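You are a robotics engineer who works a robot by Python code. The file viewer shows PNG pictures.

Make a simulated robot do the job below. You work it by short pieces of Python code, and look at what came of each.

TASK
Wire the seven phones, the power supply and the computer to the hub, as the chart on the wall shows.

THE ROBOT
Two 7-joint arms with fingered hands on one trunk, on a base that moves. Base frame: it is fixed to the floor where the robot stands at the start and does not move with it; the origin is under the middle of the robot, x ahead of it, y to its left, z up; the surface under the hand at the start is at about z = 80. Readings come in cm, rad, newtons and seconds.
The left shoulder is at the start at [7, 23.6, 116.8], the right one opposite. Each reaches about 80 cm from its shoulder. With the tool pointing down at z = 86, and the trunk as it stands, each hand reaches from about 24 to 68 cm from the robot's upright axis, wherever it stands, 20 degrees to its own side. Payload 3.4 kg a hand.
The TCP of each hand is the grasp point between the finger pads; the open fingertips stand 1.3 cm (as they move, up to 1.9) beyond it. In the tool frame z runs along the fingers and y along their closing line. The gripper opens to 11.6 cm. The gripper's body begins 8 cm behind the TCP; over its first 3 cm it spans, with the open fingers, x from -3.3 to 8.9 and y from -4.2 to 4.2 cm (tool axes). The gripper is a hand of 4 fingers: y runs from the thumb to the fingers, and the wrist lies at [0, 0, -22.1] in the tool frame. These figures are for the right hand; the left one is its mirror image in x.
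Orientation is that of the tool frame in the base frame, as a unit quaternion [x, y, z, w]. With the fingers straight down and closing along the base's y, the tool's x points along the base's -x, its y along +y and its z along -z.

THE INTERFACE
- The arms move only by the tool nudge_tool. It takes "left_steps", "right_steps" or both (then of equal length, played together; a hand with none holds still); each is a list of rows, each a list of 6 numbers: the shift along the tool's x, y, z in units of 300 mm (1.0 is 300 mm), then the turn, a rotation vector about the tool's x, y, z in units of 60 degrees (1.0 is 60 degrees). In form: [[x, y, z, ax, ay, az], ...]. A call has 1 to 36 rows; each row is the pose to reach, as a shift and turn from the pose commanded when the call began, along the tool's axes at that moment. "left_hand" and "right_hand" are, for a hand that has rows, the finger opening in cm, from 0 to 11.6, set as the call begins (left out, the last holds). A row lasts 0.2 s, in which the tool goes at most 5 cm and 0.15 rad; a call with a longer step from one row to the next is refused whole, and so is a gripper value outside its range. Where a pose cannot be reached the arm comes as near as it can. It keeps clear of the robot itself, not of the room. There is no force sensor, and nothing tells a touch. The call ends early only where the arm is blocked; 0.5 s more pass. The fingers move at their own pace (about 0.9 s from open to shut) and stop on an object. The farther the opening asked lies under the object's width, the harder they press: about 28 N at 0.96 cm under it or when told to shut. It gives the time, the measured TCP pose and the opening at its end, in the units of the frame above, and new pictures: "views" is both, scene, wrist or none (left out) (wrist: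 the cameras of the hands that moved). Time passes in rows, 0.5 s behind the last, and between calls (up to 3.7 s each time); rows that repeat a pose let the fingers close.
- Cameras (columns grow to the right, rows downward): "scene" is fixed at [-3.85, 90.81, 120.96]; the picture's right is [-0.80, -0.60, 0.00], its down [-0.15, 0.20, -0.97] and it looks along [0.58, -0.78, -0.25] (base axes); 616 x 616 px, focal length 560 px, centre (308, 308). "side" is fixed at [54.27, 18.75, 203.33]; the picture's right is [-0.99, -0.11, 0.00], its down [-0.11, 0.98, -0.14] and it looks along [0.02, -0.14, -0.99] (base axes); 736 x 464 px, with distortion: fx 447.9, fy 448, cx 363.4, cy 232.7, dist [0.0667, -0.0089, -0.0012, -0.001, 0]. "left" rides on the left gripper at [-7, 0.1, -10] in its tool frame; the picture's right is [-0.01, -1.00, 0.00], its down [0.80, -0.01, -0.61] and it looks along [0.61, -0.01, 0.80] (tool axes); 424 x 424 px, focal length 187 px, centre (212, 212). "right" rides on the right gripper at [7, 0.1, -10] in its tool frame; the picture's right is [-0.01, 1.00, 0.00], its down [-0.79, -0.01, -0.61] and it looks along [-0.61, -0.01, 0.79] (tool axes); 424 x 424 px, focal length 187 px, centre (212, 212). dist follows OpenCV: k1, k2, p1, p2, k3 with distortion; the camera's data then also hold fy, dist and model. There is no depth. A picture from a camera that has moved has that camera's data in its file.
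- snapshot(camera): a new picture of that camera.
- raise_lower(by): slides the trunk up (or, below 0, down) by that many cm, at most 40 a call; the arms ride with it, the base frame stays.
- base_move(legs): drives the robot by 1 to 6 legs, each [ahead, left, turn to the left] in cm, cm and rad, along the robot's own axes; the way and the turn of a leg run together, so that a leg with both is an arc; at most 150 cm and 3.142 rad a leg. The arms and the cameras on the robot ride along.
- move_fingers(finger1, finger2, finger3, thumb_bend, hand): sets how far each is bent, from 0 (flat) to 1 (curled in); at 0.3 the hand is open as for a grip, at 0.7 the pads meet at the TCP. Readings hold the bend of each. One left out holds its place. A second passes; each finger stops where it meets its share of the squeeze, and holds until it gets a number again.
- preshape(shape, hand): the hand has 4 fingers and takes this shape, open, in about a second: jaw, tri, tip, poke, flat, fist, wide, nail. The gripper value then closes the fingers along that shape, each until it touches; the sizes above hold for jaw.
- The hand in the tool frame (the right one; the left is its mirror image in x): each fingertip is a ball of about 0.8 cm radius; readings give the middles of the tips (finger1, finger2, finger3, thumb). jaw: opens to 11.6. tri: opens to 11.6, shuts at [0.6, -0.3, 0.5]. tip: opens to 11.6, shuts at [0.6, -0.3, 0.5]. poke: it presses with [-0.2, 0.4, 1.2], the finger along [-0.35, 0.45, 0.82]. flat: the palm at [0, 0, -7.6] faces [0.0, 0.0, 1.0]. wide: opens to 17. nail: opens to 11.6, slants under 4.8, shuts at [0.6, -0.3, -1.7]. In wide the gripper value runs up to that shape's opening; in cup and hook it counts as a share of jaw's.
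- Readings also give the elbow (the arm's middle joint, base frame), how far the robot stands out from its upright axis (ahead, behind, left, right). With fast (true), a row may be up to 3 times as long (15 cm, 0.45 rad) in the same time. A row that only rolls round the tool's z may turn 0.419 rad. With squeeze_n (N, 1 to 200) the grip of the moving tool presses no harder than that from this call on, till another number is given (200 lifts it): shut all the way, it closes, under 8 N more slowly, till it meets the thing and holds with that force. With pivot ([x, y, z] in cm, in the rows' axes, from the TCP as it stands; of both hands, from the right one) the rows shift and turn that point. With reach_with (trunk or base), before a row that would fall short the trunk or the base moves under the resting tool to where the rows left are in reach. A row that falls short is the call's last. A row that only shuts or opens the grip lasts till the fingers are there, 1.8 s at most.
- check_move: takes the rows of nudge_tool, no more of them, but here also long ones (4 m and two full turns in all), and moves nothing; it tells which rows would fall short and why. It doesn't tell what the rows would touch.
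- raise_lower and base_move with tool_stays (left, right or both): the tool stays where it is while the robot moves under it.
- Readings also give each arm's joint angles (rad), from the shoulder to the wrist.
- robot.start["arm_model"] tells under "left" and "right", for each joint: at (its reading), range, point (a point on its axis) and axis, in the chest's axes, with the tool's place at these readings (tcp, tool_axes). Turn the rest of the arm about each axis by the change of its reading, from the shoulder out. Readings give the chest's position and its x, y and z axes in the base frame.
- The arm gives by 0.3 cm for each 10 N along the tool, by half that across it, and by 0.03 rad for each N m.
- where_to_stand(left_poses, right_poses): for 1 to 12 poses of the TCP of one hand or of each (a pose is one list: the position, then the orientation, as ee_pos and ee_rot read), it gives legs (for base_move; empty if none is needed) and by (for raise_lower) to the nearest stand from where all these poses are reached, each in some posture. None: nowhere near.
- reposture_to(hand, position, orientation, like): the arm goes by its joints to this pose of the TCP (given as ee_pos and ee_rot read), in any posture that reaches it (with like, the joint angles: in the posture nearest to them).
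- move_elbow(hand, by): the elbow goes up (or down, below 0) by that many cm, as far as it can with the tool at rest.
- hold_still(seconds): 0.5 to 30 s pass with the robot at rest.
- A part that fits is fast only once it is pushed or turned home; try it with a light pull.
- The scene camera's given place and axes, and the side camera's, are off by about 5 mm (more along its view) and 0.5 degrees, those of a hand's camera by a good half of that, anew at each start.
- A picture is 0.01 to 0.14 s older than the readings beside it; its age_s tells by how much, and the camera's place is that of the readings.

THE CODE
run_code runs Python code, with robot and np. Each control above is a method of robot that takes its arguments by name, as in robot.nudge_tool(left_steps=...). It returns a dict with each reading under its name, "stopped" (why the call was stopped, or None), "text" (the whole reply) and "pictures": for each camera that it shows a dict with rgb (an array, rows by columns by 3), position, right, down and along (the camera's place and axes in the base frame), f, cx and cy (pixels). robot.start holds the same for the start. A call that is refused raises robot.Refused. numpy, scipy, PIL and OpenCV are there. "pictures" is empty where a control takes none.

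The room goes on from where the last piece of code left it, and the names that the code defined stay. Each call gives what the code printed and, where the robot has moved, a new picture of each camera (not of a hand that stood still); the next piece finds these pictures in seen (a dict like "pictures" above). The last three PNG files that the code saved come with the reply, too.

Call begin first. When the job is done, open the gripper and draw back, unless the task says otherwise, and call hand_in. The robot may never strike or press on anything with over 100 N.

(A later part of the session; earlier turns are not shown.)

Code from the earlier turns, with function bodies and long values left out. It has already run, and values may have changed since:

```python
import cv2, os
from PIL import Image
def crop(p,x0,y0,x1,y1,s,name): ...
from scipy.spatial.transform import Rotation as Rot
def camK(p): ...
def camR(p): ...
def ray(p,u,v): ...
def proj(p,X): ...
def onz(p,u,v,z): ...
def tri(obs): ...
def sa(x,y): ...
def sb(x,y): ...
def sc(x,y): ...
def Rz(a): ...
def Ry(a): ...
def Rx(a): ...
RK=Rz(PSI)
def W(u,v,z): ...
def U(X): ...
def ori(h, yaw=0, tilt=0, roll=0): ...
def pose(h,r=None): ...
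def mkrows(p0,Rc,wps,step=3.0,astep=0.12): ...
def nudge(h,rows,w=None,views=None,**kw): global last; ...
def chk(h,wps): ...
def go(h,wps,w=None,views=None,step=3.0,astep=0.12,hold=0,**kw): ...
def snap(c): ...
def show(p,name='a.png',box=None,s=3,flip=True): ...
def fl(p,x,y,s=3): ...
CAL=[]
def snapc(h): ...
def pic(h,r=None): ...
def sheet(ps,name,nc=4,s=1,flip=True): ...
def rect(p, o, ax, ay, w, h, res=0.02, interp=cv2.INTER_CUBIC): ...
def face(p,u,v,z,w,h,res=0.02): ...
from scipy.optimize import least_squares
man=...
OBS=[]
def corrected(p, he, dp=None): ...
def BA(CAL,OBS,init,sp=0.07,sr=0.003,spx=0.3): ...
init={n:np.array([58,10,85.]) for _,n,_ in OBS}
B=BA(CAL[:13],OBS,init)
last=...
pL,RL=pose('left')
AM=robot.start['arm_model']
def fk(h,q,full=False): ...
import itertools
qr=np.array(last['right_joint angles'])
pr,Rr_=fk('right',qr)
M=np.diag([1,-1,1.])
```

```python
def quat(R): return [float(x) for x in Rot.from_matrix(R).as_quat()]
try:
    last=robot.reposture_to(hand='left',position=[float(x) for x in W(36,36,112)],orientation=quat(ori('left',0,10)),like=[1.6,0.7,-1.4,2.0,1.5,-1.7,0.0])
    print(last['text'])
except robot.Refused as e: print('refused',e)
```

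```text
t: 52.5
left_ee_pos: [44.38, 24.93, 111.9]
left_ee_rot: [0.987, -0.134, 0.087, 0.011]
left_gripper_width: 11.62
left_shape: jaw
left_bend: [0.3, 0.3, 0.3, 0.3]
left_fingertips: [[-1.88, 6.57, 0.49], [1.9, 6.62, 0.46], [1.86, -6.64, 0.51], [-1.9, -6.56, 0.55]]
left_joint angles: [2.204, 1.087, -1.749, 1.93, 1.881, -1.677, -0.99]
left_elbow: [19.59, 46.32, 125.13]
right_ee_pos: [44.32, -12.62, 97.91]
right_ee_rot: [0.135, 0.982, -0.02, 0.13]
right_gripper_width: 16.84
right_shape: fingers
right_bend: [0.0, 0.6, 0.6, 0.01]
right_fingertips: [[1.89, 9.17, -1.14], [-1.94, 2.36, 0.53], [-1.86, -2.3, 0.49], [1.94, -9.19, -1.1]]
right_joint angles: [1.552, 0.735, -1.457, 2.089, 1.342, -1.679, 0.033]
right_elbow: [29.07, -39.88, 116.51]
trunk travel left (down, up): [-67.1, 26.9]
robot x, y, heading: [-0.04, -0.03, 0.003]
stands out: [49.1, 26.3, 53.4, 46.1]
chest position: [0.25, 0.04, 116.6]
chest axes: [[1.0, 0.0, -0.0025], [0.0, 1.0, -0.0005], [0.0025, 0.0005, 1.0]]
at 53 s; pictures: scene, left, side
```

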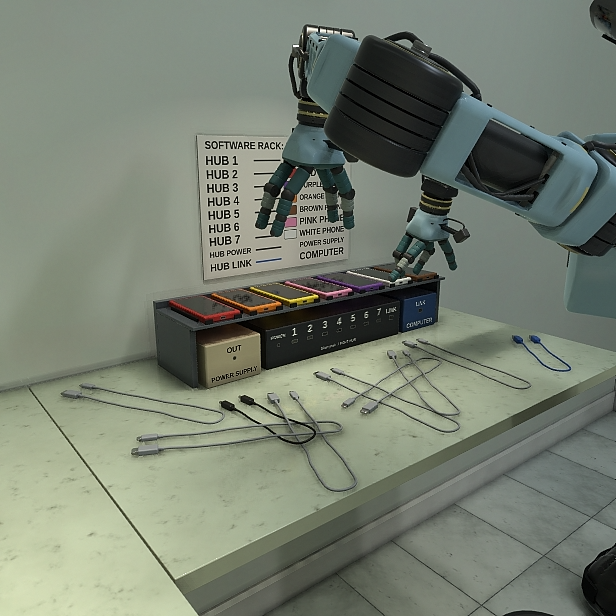

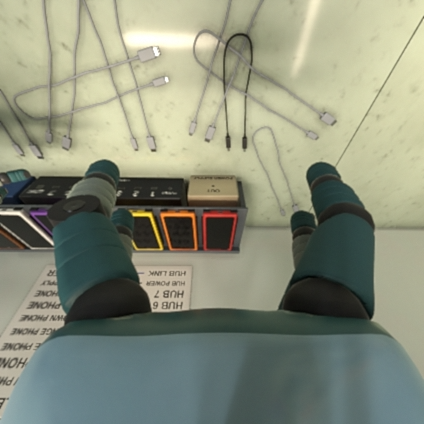

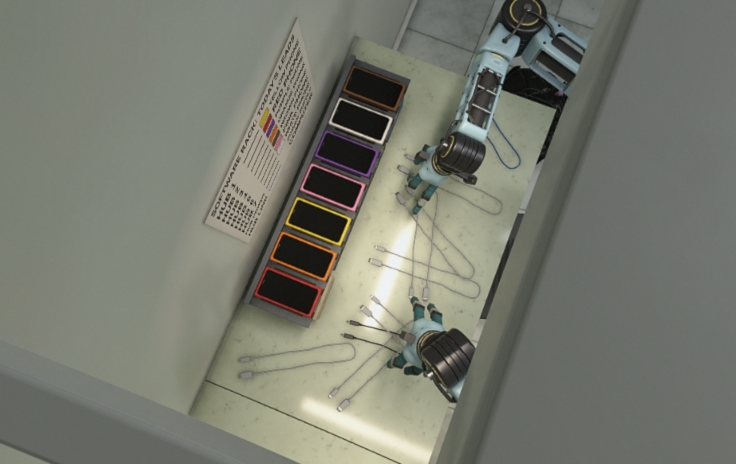

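```python
CAL=CAL[:13]
r=go('right',(W(40,-25,90),ori('right',-20,0)),hold=3,views='wrist');pB=pic('right');show(pB,'b.png')
last=robot.move_fingers(finger1=0.0,thumb_bend=0.0,finger2=0.3,finger3=0.3,hand='left')
print(last['left_fingertips'])
poses=[(48,38,98,0,10),(50,38,90,0,20),(50,30,95,0,10),(50,30,88,0,25),(48,26,89,-20,15),(48,20,89,20,15),(51,20,87.5,0,0),(50,19,95,0,10),(50,12,89,0,25),(50,10,95,-10,15)]
for q in poses:
    wp=(W(*q[:3]),ori('left',*q[3:]))
    t=chk('left',[wp])
    if not t.startswith('every'): print(q,t);continue
    r=go('left',wp,hold=3,views='wrist')
    CAL.append(pic('left'))
    if r['stopped']:break
sheet(CAL[13:],'a.png')
```

```text
right at [ 39.732 -24.944  89.98 ] err [-0.268  0.056 -0.02 ] deg [ 0.225 -0.123  0.071] w 16.84
[[-1.88, 9.22, -1.06], [1.9, 6.62, 0.46], [1.86, -6.64, 0.51], [-1.89, -9.15, -1.08]]
left at [48.026 37.943 98.03 ] err [ 0.026 -0.057  0.03 ] deg [-0.254  0.236 -0.341] w 16.79
left at [50.161 38.103 89.8  ] err [ 0.161  0.103 -0.2  ] deg [0.049 0.018 0.089] w 16.83
left at [49.979 29.943 95.23 ] err [-0.021 -0.057  0.23 ] deg [-0.006 -0.191  0.137] w 16.83
left at [49.952 30.04  88.07 ] err [-0.048  0.04   0.07 ] deg [ 0.411 -0.127  0.029] w 16.83
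left at [47.881 26.077 88.97 ] err [-0.119  0.077 -0.03 ] deg [-0.648  0.042 -0.438] w 16.83
left at [48.053 19.958 88.99 ] err [ 0.053 -0.042 -0.01 ] deg [0.279 0.145 0.264] w 16.83
left at [50.956 19.823 87.35 ] err [-0.044 -0.177 -0.15 ] deg [ 0.196  0.258 -0.271] w 16.83
left at [49.964 19.214 95.03 ] err [-0.036  0.214  0.03 ] deg [-0.129 -0.208  0.24 ] w 16.83
left at [50.017 11.92  89.16 ] err [ 0.017 -0.08   0.16 ] deg [ 0.048  0.049 -0.052] w 16.83
left at [50.141 10.137 95.02 ] err [0.141 0.137 0.02 ] deg [ 0.089 -0.188  0.207] w 16.83
at 73 s; pictures: scene, right, left, side, b.png, a.png
```

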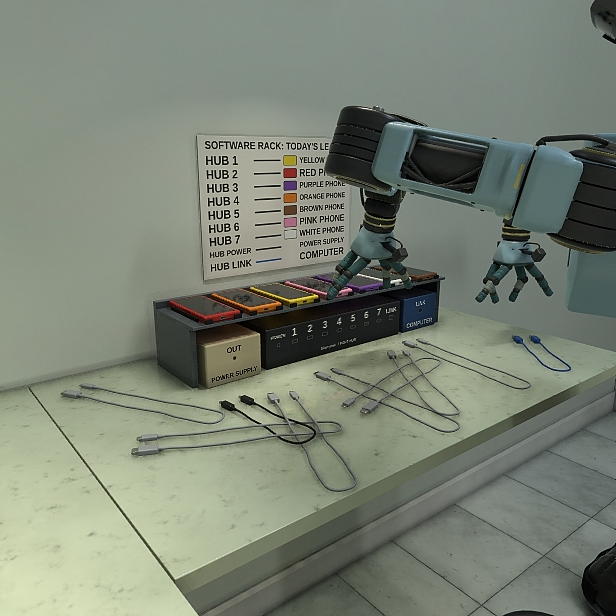

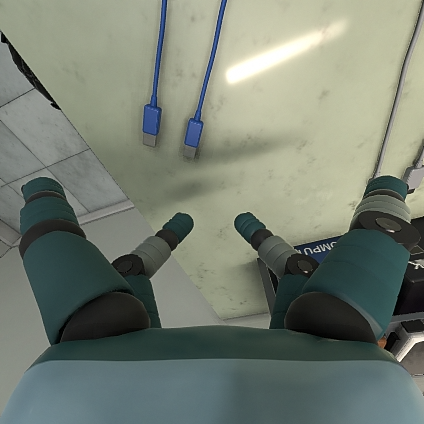

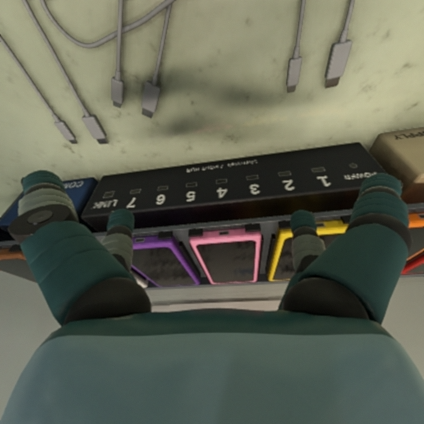

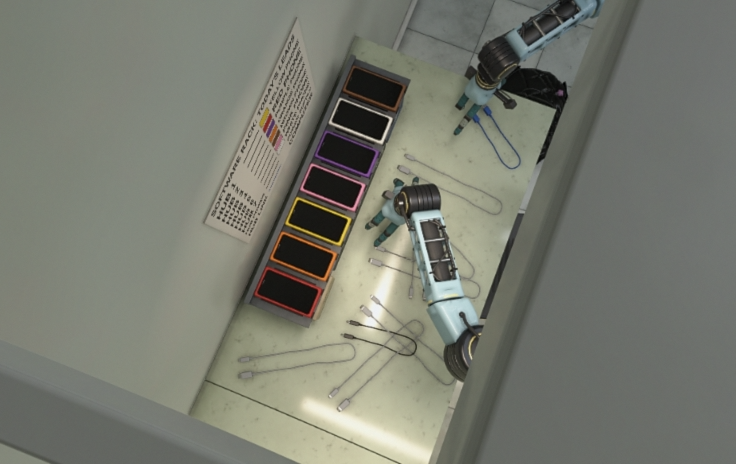

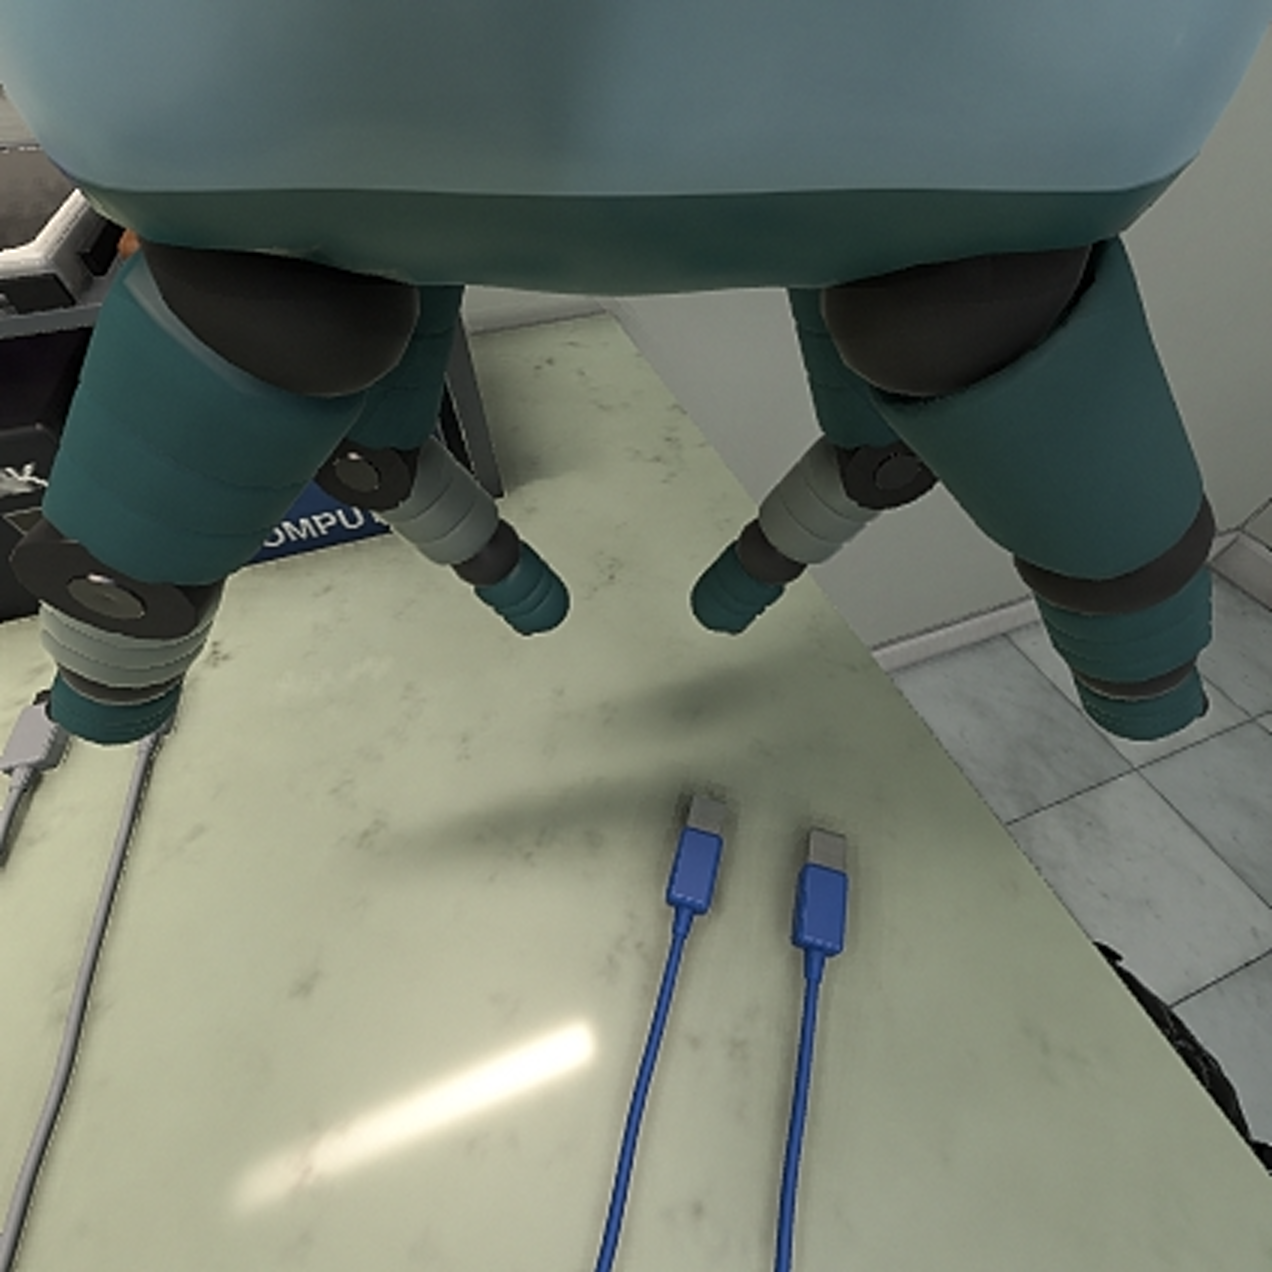

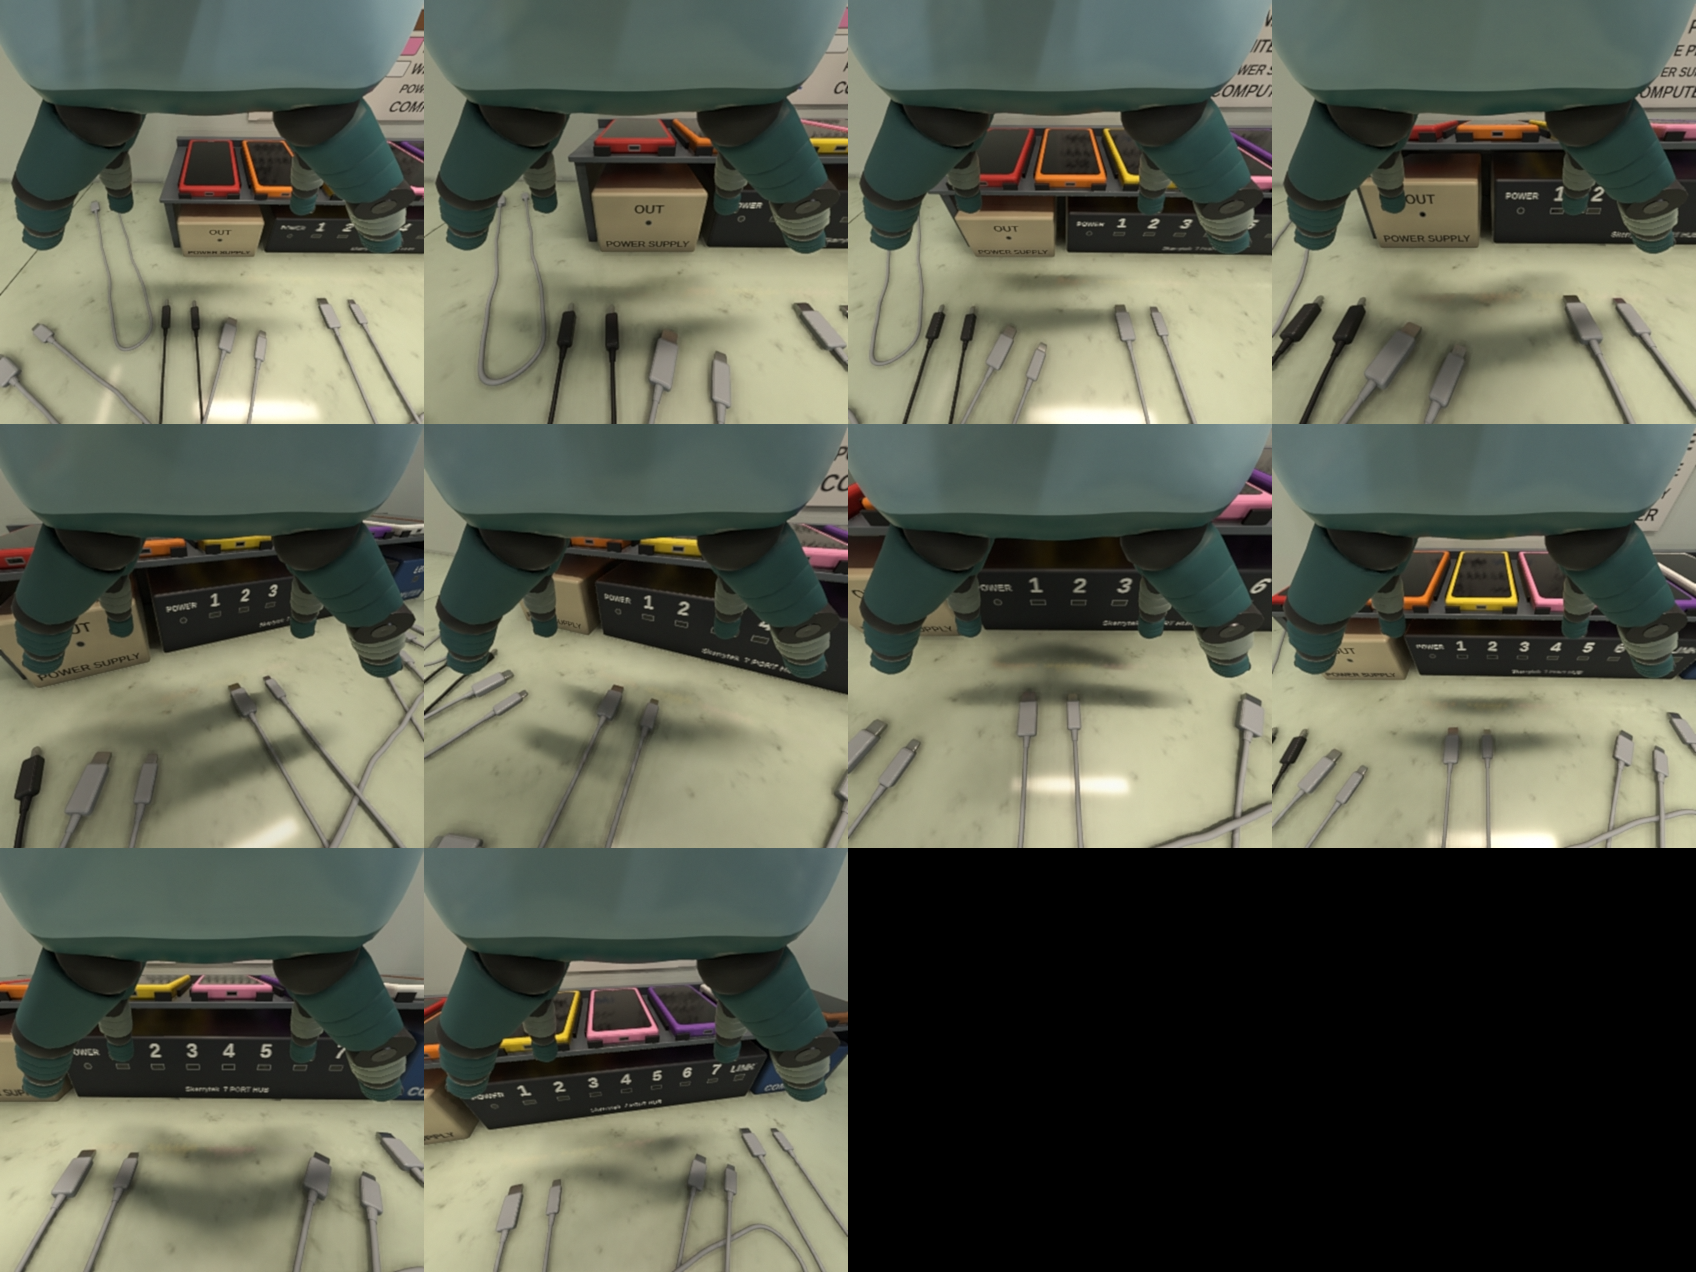

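```python
r=go('left',(W(42,38,100),ori('left',0,10)),hold=1)
def C(p):
    return corrected(p,B['he'][p['hand']])
ims=[face(p,57.7,15,85.5,52,3.5,0.035) for p in CAL[13:]]
print(ims[0].shape)
Image.fromarray(np.vstack(ims)).save('a.png')
idx=[0,1,2,3,4,5,8,9,10,11,12,13,14,15,16,20,21,22]
ims=[face(C(CAL[i]),57.9,10,92.7,62,2.8,0.035) for i in idx]
print(ims[0].shape)
Image.fromarray(np.vstack(ims)).save('b.png')
```

```text
left at [41.857 37.985 99.66 ] err [-0.143 -0.015 -0.34 ] deg [-0.151  0.25  -0.218] w 16.83
(101, 1487, 3)
(81, 1772, 3)
at 75 s; pictures: scene, left, side, a.png, b.png
```

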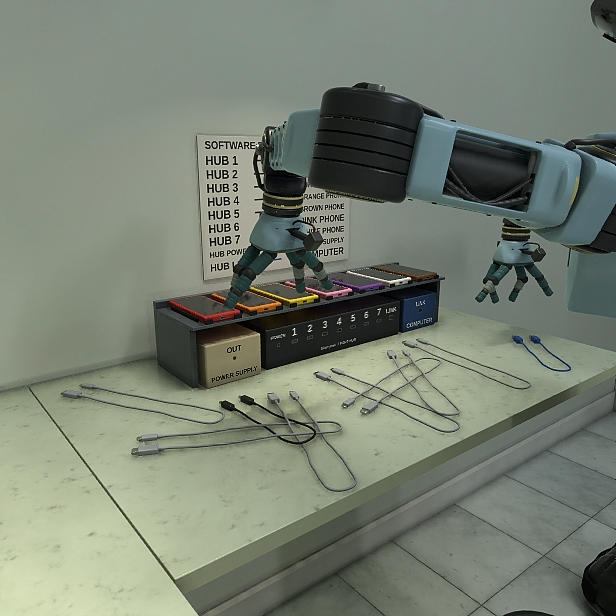

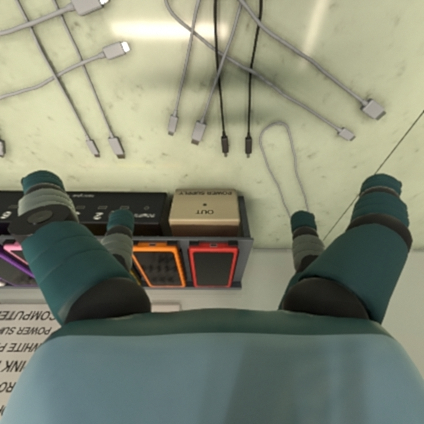

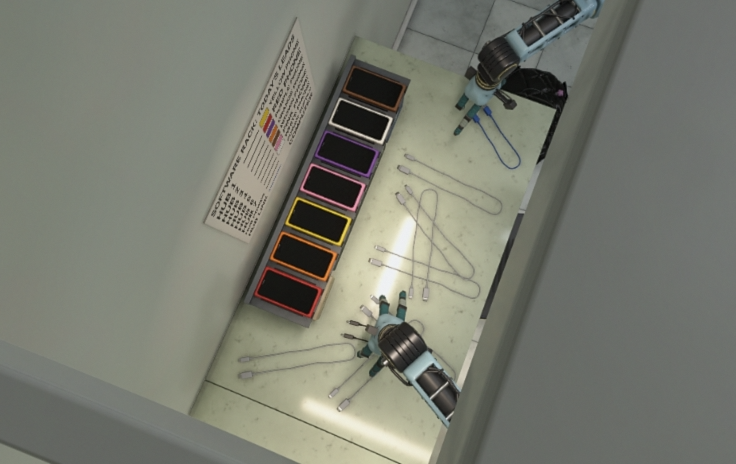

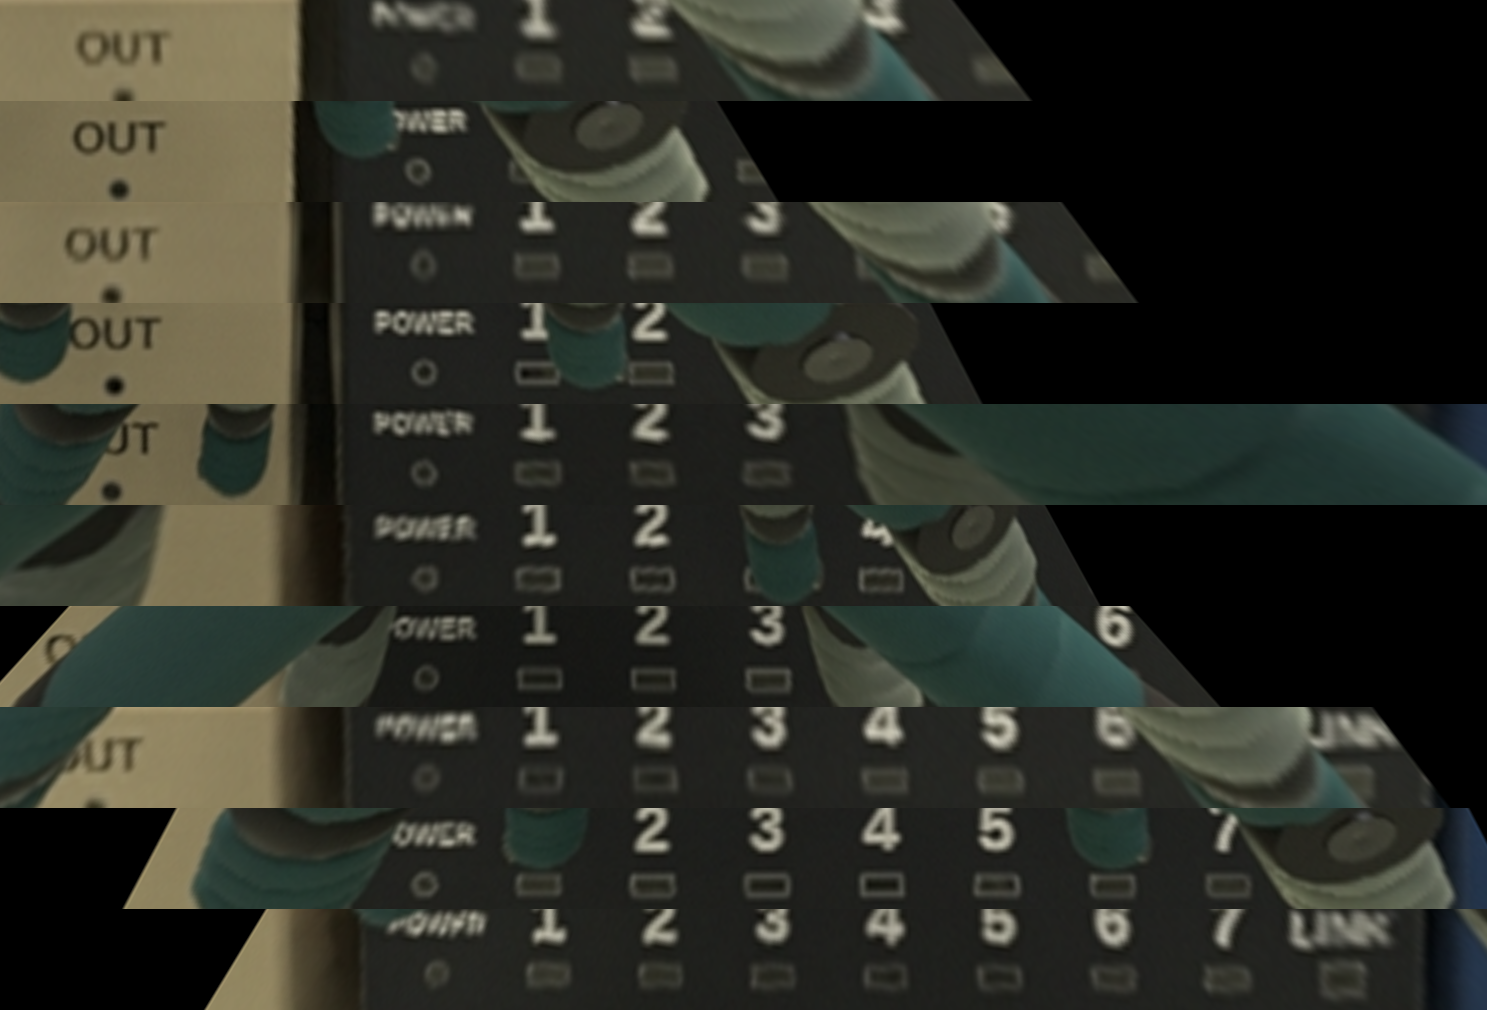

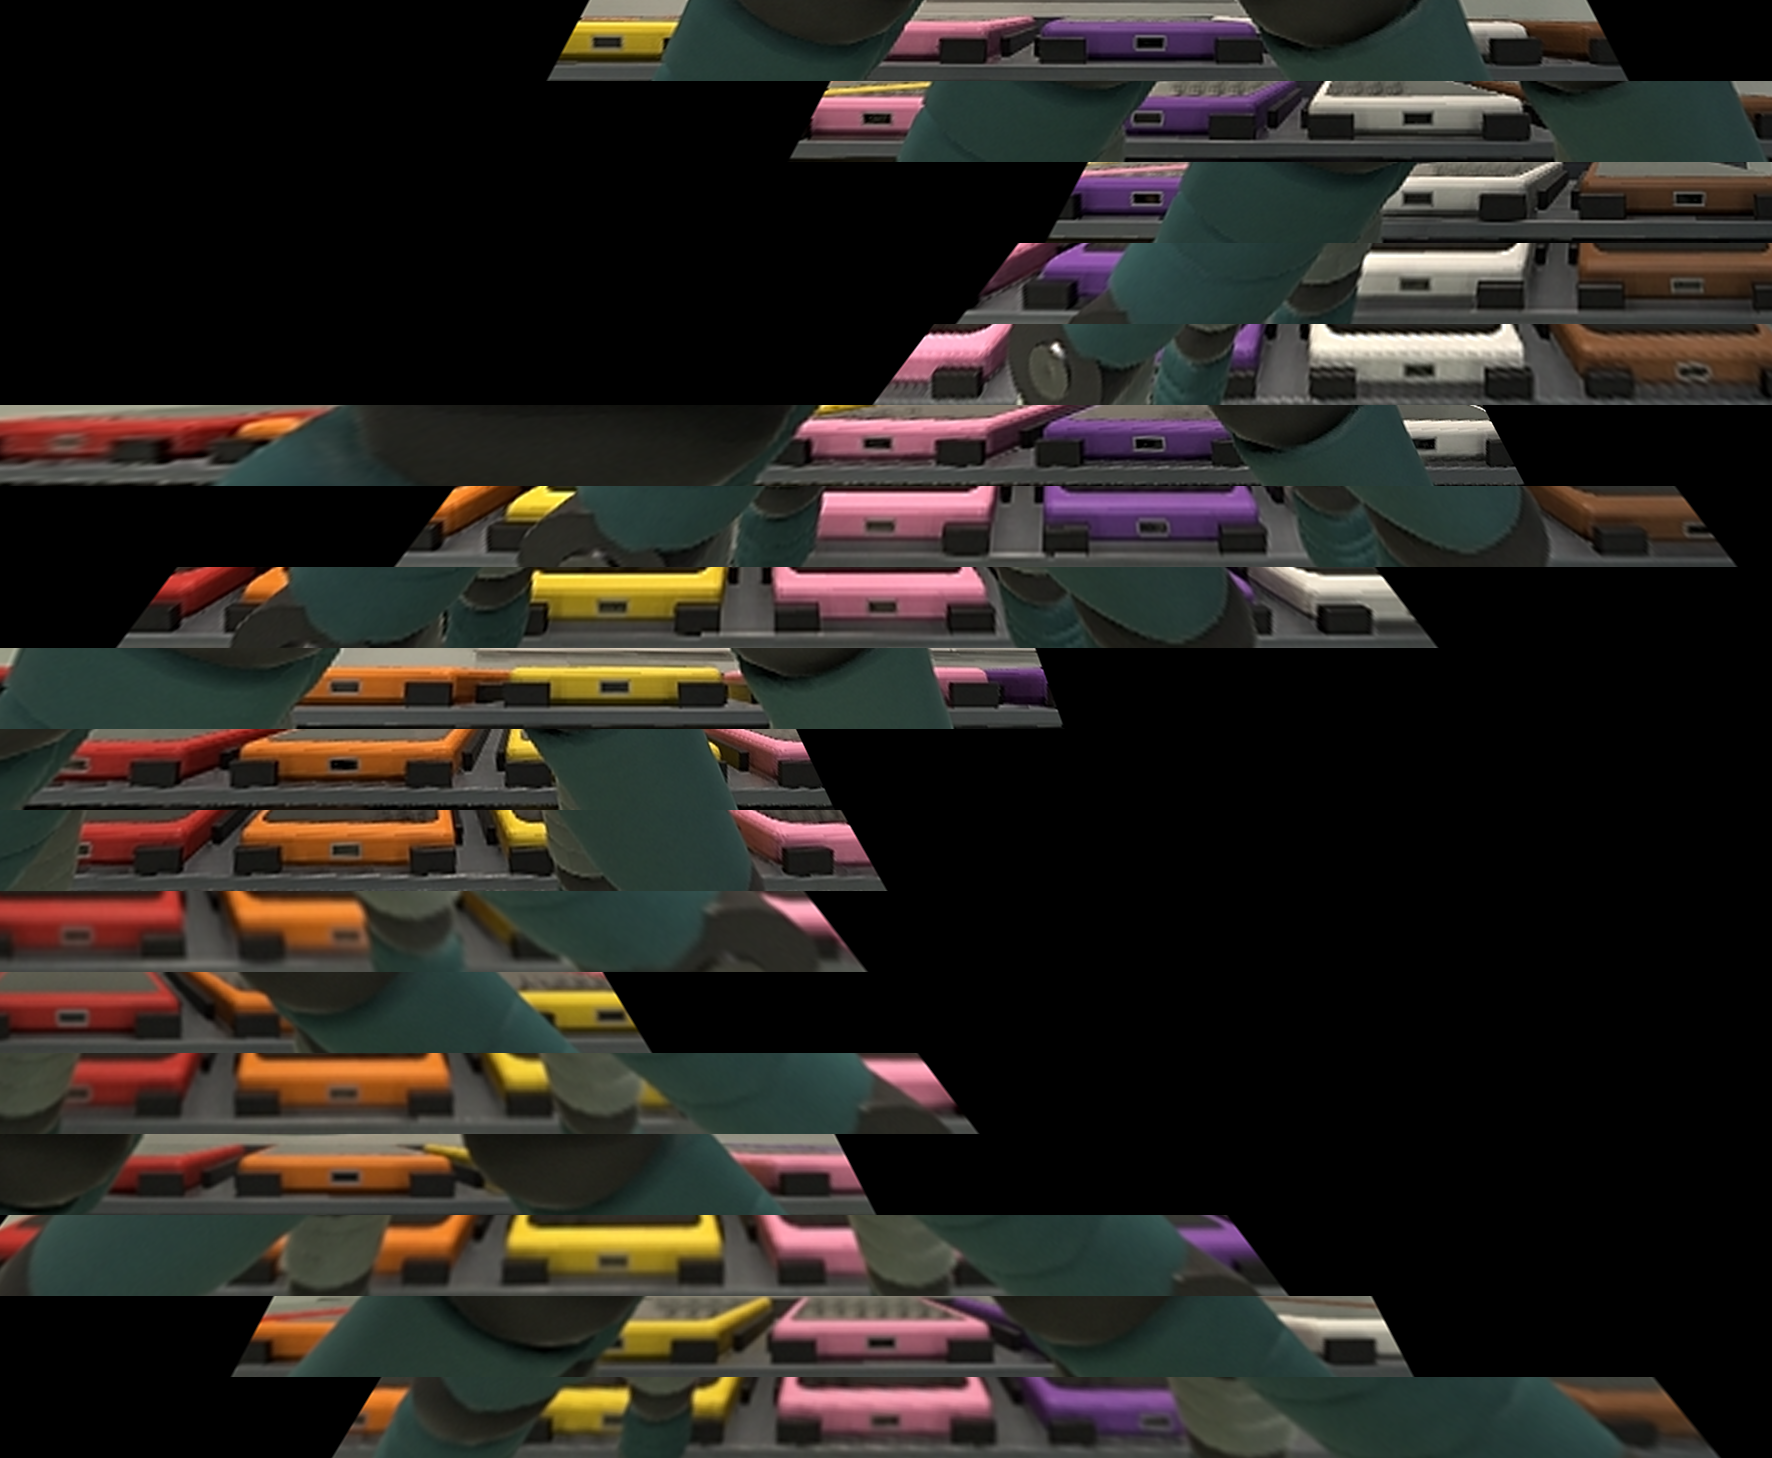

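```python
manL={0:{'OUT':(123,97),'P':(424,68),'1':(538,68),'2':(653,69)},
1:{'OUT':(119,189.5),'P':(418,171)},
2:{'OUT':(111,296),'P':(423,266),'1':(537,266),'2':(650,266),'3':(765,267)},
3:{'OUT':(114,385.5),'P':(424,372.5),'1':(537,373),'2':(651,373)},
4:{'OUT':(111.5,491.5),'P':(424,473),'1':(538,473),'2':(652,473),'3':(767,473)},
5:{'P':(425,578.5),'1':(538,579),'2':(652,579.5),'4':(881,580)},
6:{'P':(426,678),'1':(539.5,679),'2':(653.5,679.5),'3':(768.5,680)},
7:{'P':(426,778),'1':(540,778.5),'2':(655,779),'3':(769,779.5),'4':(884,780),'5':(1000,780.5),'6':(1116,781)},
8:{'P':(425,884),'1':(538.5,884.5),'2':(652.5,885),'3':(767,885),'4':(882,885),'5':(997,885),'6':(1112,885.5),'7':(1228,885.5)},
9:{'P':(437,974),'1':(548,975),'2':(660,975.5),'3':(772,976),'4':(885,976.5),'5':(999,977),'6':(1113,977.5),'7':(1227,978),'L':(1343,979)}}
for i,d in manL.items():
    for n,(x,y) in d.items():
        OBS.append((13+i,n,proj(CAL[13+i],W(57.7,15-(x-743)*.035,85.5-(y-101*i-50)*.035))[0]))
manP={0:{'yellow':(607,42),'purple':(1150.5,42.5)},1:{'pink':(877,118.5),'purple':(1148,118.5),'white':(1417,118.5)},2:{'purple':(1146,199),'white':(1417,199),'brown':(1688,199)},
3:{'white':(1414,285),'brown':(1686,285.5)},4:{'white':(1418,370),'brown':(1692,371)},5:{'pink':(877,443),'purple':(1149,443.5)},6:{'pink':(880,525.5),'purple':(1152,526.5)},
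7:{'yellow':(612,606.5),'pink':(882,607)},8:{'orange':(344,687),'yellow':(613.5,687)},9:{'orange':(344,764.5)},10:{'orange':(345,849.5)},11:{'red':(76,935),'orange':(346,935)},
12:{'red':(72,1017),'yellow':(610,1015.5)},13:{'orange':(344,1093.5)},14:{'orange':(344,1176.5)},15:{'yellow':(612,1261)},16:{'pink':(881,1343)},17:{'pink':(884,1420.5),'purple':(1154,1421)}}
for k,d in manP.items():
    for n,(x,y) in d.items():
        OBS.append((idx[k],n,proj(C(CAL[idx[k]]),W(57.9,10-(x-885.5)*.035,92.7-(y-81*k-40)*.035))[0]))
init={n:B['X'].get(n,np.array([58,10,92.7])) for _,n,_ in OBS}
B=BA(CAL,OBS,init,sp=0.06,sr=0.002,spx=0.15)
print(B['rms'],B['he'],B['sd'][:12]);print(B['dp'].std(0)*[1,1,1,57,57,57])
for n in B['X']:print(n,B['X'][n],B['sdX'][n])
def CC(i): return corrected(CAL[i],B['he'][CAL[i]['hand']],B['dp'][i])
def top(p,u,v,z,w,h,res=0.02): return rect(p,(u,v,z),(0,-1,0),(-1,0,0),w,h,res)
ims=[top(CC(i),48.5,-2,80.7,16,9,0.025) for i in (0,1,3,4,5,6,8,22)]
Image.fromarray(np.vstack([np.hstack(ims[i:i+2]) for i in range(0,8,2)])).save('a.png')
```

```text
0.08464587366854893 {'right': array([-0.177, -0.219, -0.029, -0.002,  0.002, -0.002]), 'left': array([-0.185,  0.224, -0.106,  0.005,  0.004,  0.001])} [0.071 0.101 0.072 0.002 0.001 0.001 0.075 0.101 0.08  0.003 0.002 0.001]
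[0.062 0.047 0.058 0.056 0.064 0.056]
1 [57.812 22.057 84.845] [0.063 0.073 0.1  ]
2 [57.793 18.054 84.841] [0.063 0.073 0.1  ]
3 [57.754 14.048 84.855] [0.062 0.073 0.099]
4 [57.736 10.052 84.845] [0.061 0.073 0.099]
5 [57.712  6.054 84.857] [0.061 0.074 0.099]
6 [57.69   2.069 84.856] [0.062 0.074 0.1  ]
7 [57.662 -1.928 84.857] [0.065 0.074 0.101]
CL [ 57.584 -16.092  84.89 ] [0.077 0.081 0.108]
L [57.633 -5.926 84.88 ] [0.067 0.075 0.102]
OUT [56.949 36.718 84.861] [0.074 0.078 0.105]
P [57.837 26.054 84.846] [0.065 0.074 0.1  ]
brown [ 57.589 -18.077  92.761] [0.081 0.083 0.105]
orange [57.862 28.857 92.76 ] [0.069 0.075 0.101]
pink [57.759 10.056 92.751] [0.062 0.074 0.099]
purple [57.71   0.654 92.744] [0.064 0.074 0.099]
red [57.873 38.27  92.742] [0.103 0.08  0.11 ]
white [57.689 -8.699 92.734] [0.069 0.076 0.102]
yellow [57.826 19.471 92.743] [0.063 0.074 0.099]
at 75 s; pictures: a.png
```

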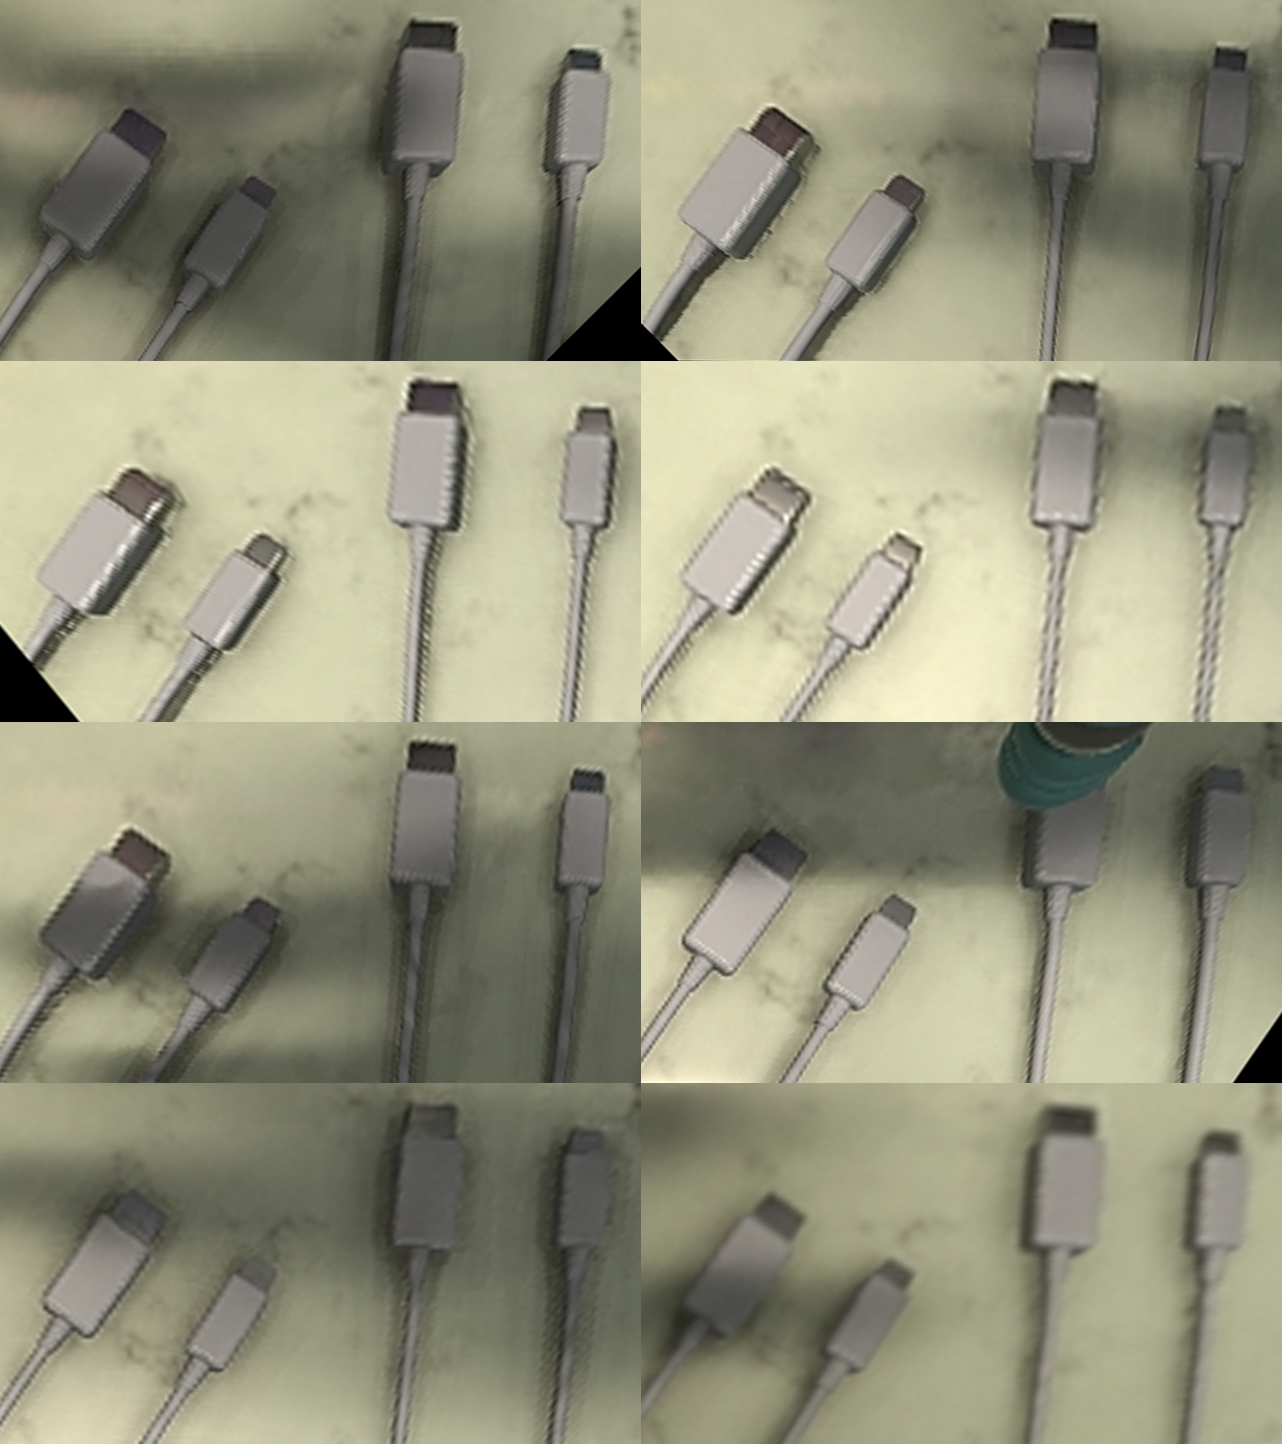

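```python
from scipy import ndimage as ndi
def hp(im,s1=2,s2=12):
    g=im.astype(np.float32).mean(2); return ndi.gaussian_filter(g,s1)-ndi.gaussian_filter(g,s2)
def sweep(ids,u,v,w,h):
    out=[]
    zs=np.arange(79.3,80.6,0.05)
    for z in zs:
        a=[hp(top(CC(i),u,v,z,w,h,0.04),1.5,6).ravel() for i in ids]
        c=np.corrcoef(a); out.append((c.sum()-len(ids))/(len(ids)**2-len(ids)))
    out=np.array(out); return zs[out.argmax()],out.max()
print(sweep([0,6,7,8,9,21,22],53,9,8,4))
print(sweep([1,2,3,4],50,-12,5,5))
print(sweep([10,11,12,15,16,17],52,28,6,4))
print(sweep([13,14,15,16],53,35,6,3))
# fingertips overlay
def tipsW(p):
    return p['tcp'][0]+p['tips']@p['tcp'][1].T
def view(p,c,half=40,s=8,draw=None,flip=True):
    # crop around pixel c (continuous coords), draw: list of (Nx2 px polyline,color)
    x0,y0=c[0]-half,c[1]-half;n=int(2*half*s)
    g=(np.arange(n)+0.5)/s
    mx,my=np.meshgrid((x0+g-0.5).astype(np.float32),(y0+g-0.5).astype(np.float32))
    im=cv2.remap(p['rgb'],mx,my,cv2.INTER_CUBIC)
    for pl,col in (draw or []):
        q=((np.array(pl)-[x0,y0])*s-0.5)*16
        cv2.polylines(im,[q.round().astype(np.int32)],False,col,1,cv2.LINE_AA,4)
    return np.ascontiguousarray(im[::-1,::-1]) if flip else im
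def ball(p,X,r=0.8):
    d=X-p['position'];L=np.linalg.norm(d);d=d/L;a=np.cross(d,[0,0,1.]);a/=np.linalg.norm(a);b=np.cross(d,a)
    t=np.linspace(0,2*np.pi,40)
    return proj(p,X+r*(np.outer(np.cos(t),a)+np.outer(np.sin(t),b)))
ims=[]
for p in (pB,CAL[20]):
    q=C(p);row=[]
    for X in tipsW(p):
        row.append(view(q,proj(q,X)[0],26,7,[(ball(q,X),(255,0,0))]))
    ims.append(np.hstack(row))
Image.fromarray(np.vstack(ims)).save('a.png')
```

```text
(np.float64(80.09999999999995), np.float64(0.3957777812830635))
(np.float64(80.19999999999995), np.float64(0.49982197287092883))
(np.float64(80.04999999999995), np.float64(0.5338122175254866))
(np.float64(80.04999999999995), np.float64(0.5673406088801981))
at 75 s; pictures: a.png
```

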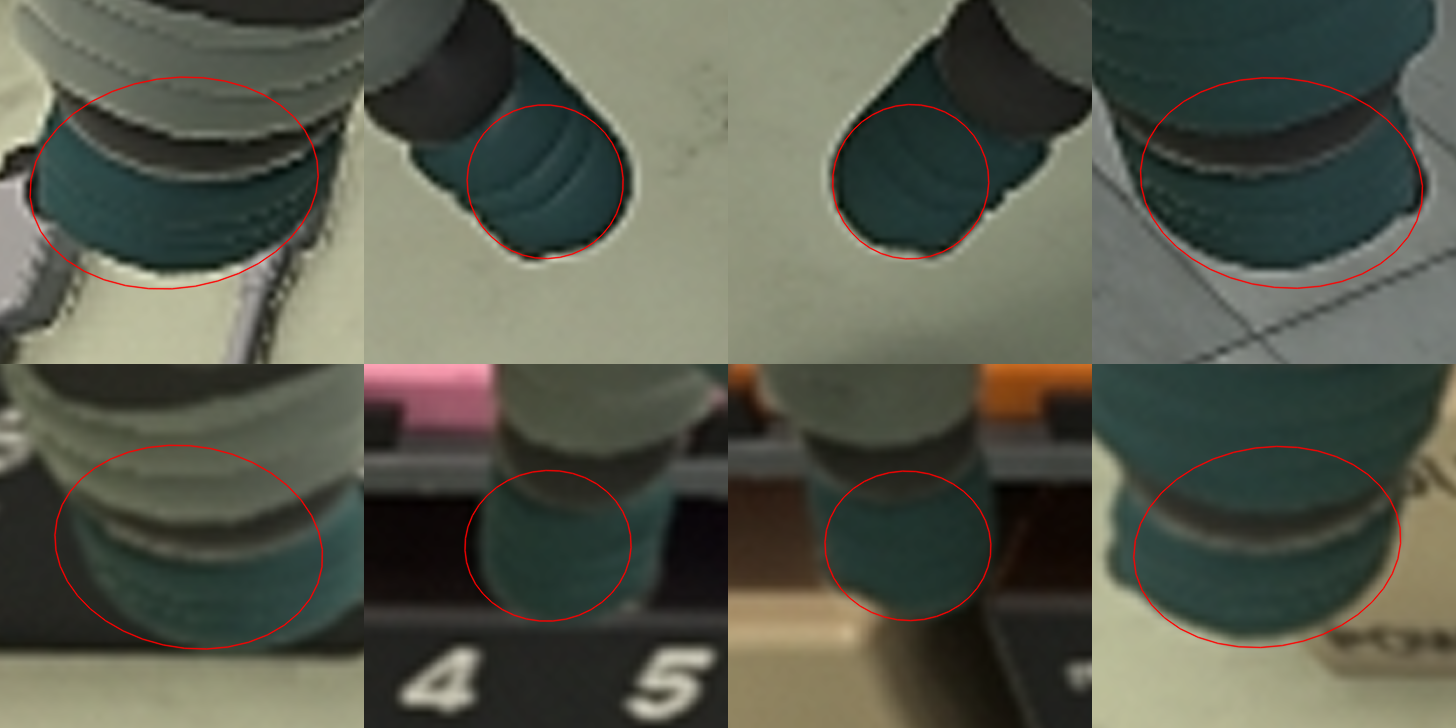

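```python
ZT=80.08; YAW0=-0.35
SOCK={k:v.copy() for k,v in B['X'].items()}
cmd={h:pose(h) for h in ('right','left')}
PIN={'right':np.array([-1.9,0,0.5]),'left':np.array([1.9,0,0.5])}
def rotm(v): return Rot.from_rotvec(v).as_matrix()
def rvec(R): return Rot.from_matrix(R).as_rotvec()
def go(h,wps,w=None,views='wrist',step=3.0,astep=0.12,hold=2,blend=0.25,quiet=False,**kw):
    if isinstance(wps,tuple): wps=[wps]
    p0,Rc=cmd[h]
    rows=mkrows(p0,Rc,wps,step,astep)
    rows+= [rows[-1]]*hold
    assert len(rows)<=36,len(rows)
    r=nudge(h,rows,w,views,**kw)
    p,R=pose(h);pt,Rt=wps[-1]
    e=p-pt; ea=rvec(R@Rt.T)
    bad=[l for l in r['text'].split('\n') if 'reach' in l or 'block' in l or 'short' in l or 'back' in l]
    if bad or r['stopped']:
        print('!!',bad); cmd[h]=(p,R); r['bad']=True
    else:
        cmd[h]=(pt+blend*e,rotm(blend*ea)@Rt); r['bad']=False
    if not quiet: print(h,'pinch',U(p+R@PIN[h]),'err',U(e),'deg',np.degrees(U(ea)).round(2))
    return r
def pp(h,u,v,z,yaw=0,tilt=12,roll=0):
    R=ori(h,yaw,tilt,roll); return (W(u,v,z)-R@PIN[h],R)
def fing(h,b,rear=None):
    global last
    a=dict(finger2=b,finger3=b) if b is not None else {}
    if rear is not None: a.update(finger1=rear,thumb_bend=rear)
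    last=robot.move_fingers(hand=h,**a)
    t=np.array(last[h+'_fingertips']); print(h,'tips',t[1],t[2],'gap',round(t[1,1]-t[2,1]-1.6,2),'bend',last[h+'_bend'])
    return last
fing('right',0.62);fing('left',0.62)
r=go('right',[pp('right',46,-10,90,-3),pp('right',50.15,-4.59,83,-3)])
p=pic('right');q=C(p)
def mark(im,o,res,pts,col=(255,0,0)):
    ny,nx=im.shape[:2]
    for a in pts:
        x=(nx-1)/2-(a[1]-o[1])/res;y=(ny-1)/2-(a[0]-o[0])/res
        cv2.drawMarker(im,(int(round(x)),int(round(y))),col,cv2.MARKER_CROSS,10,1)
    return im
im=top(q,50.15,-4.59,80.85,10,8,0.0125);mark(im,(50.15,-4.59),0.0125,[(50.15,-4.59)])
Image.fromarray(im).save('a.png')
```

```text
right tips [-1.95  1.97  0.44] [-1.94 -1.97  0.51] gap 2.34 bend [0.0, 0.62, 0.62, 0.01]
left tips [1.94 2.4  0.69] [ 1.92 -2.65  0.72] gap 3.45 bend [0.0, 0.58, 0.57, 0.1]
right pinch [50.005 -4.333 82.972] err [-0.144  0.262 -0.024] deg [-0.01  0.13 -0.16]
at 80 s; pictures: scene, right, side, a.png
```

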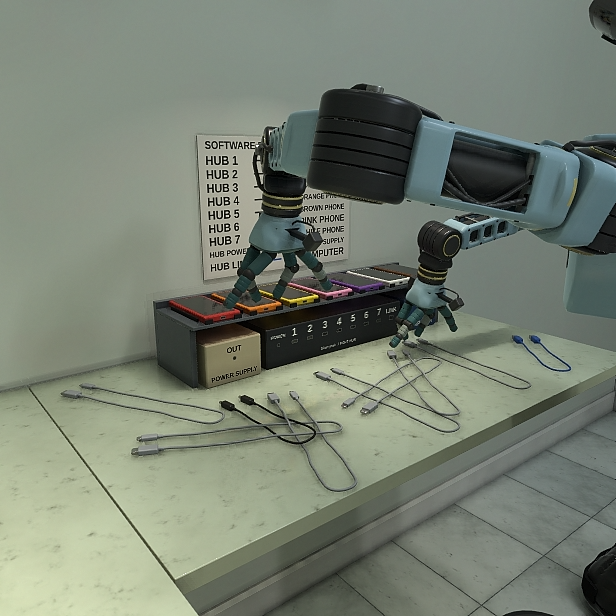

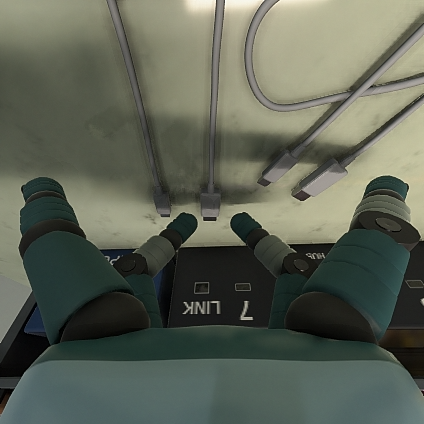

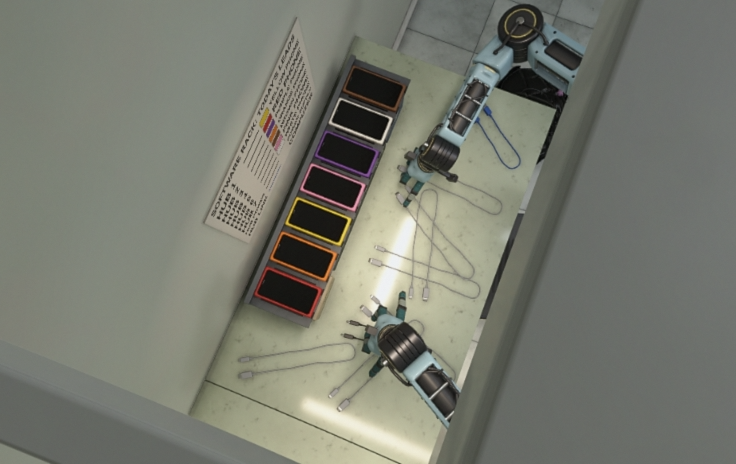

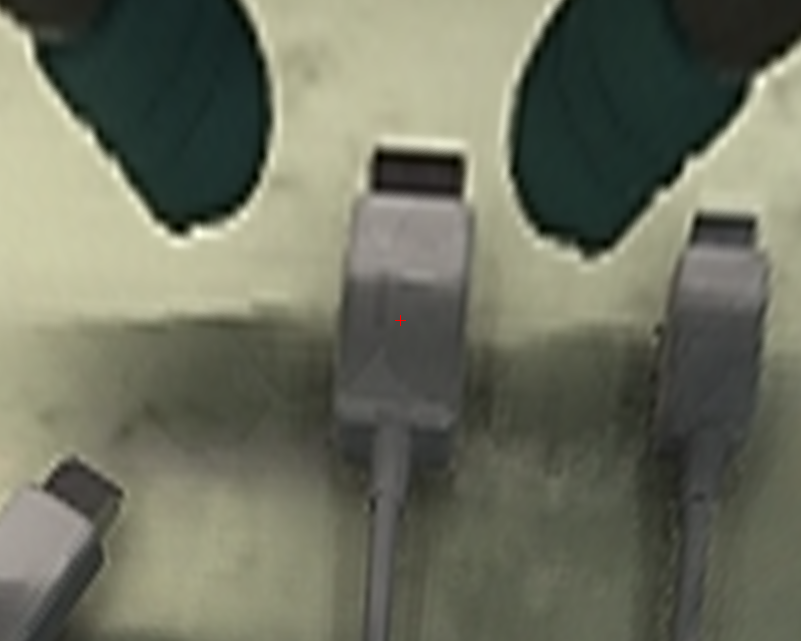

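```python
r=go('right',pp('right',50.1,-4.64,81.3,-3.2),step=0.8)
r=go('right',pp('right',50.1,-4.64,80.85,-3.2),step=0.25,blend=0)
pa=pic('right')
fing('right',0.75)
last=robot.hold_still(seconds=1.0);print(last['right_fingertips'],last['right_bend'])
r=go('right',cmd['right'],blend=0);pb=pic('right')
def vw(p,half=36,s=9,draw=None):
    q=C(p);X=p['tcp'][0]+p['tcp'][1]@PIN[p['hand']]
    c=np.round(proj(q,X)[0])
    return view(q,CEN[p['hand']],half,s,draw)
CEN={'right':(214,222),'left':(212,218)}
Image.fromarray(np.hstack([vw(pa),vw(pb)])).save('a.png')
```

```text
right pinch [50.077 -4.553 81.072] err [-0.023  0.087 -0.224] deg [-0.12  0.11  0.03]
right pinch [50.231 -4.395 80.988] err [0.13  0.244 0.126] deg [-0.07 -0.34  0.04]
right tips [-1.91  1.26  0.39] [-1.9  -1.47  0.36] gap 1.13 bend [0.0, 0.67, 0.65, 0.01]
[[1.89, 9.17, -1.14], [-1.91, 1.26, 0.39], [-1.9, -1.47, 0.36], [1.94, -9.19, -1.1]] [0.0, 0.67, 0.65, 0.01]
right pinch [50.225 -4.522 80.918] err [0.124 0.117 0.056] deg [-0.19 -0.35  0.03]
at 85 s; pictures: scene, right, side, a.png
```

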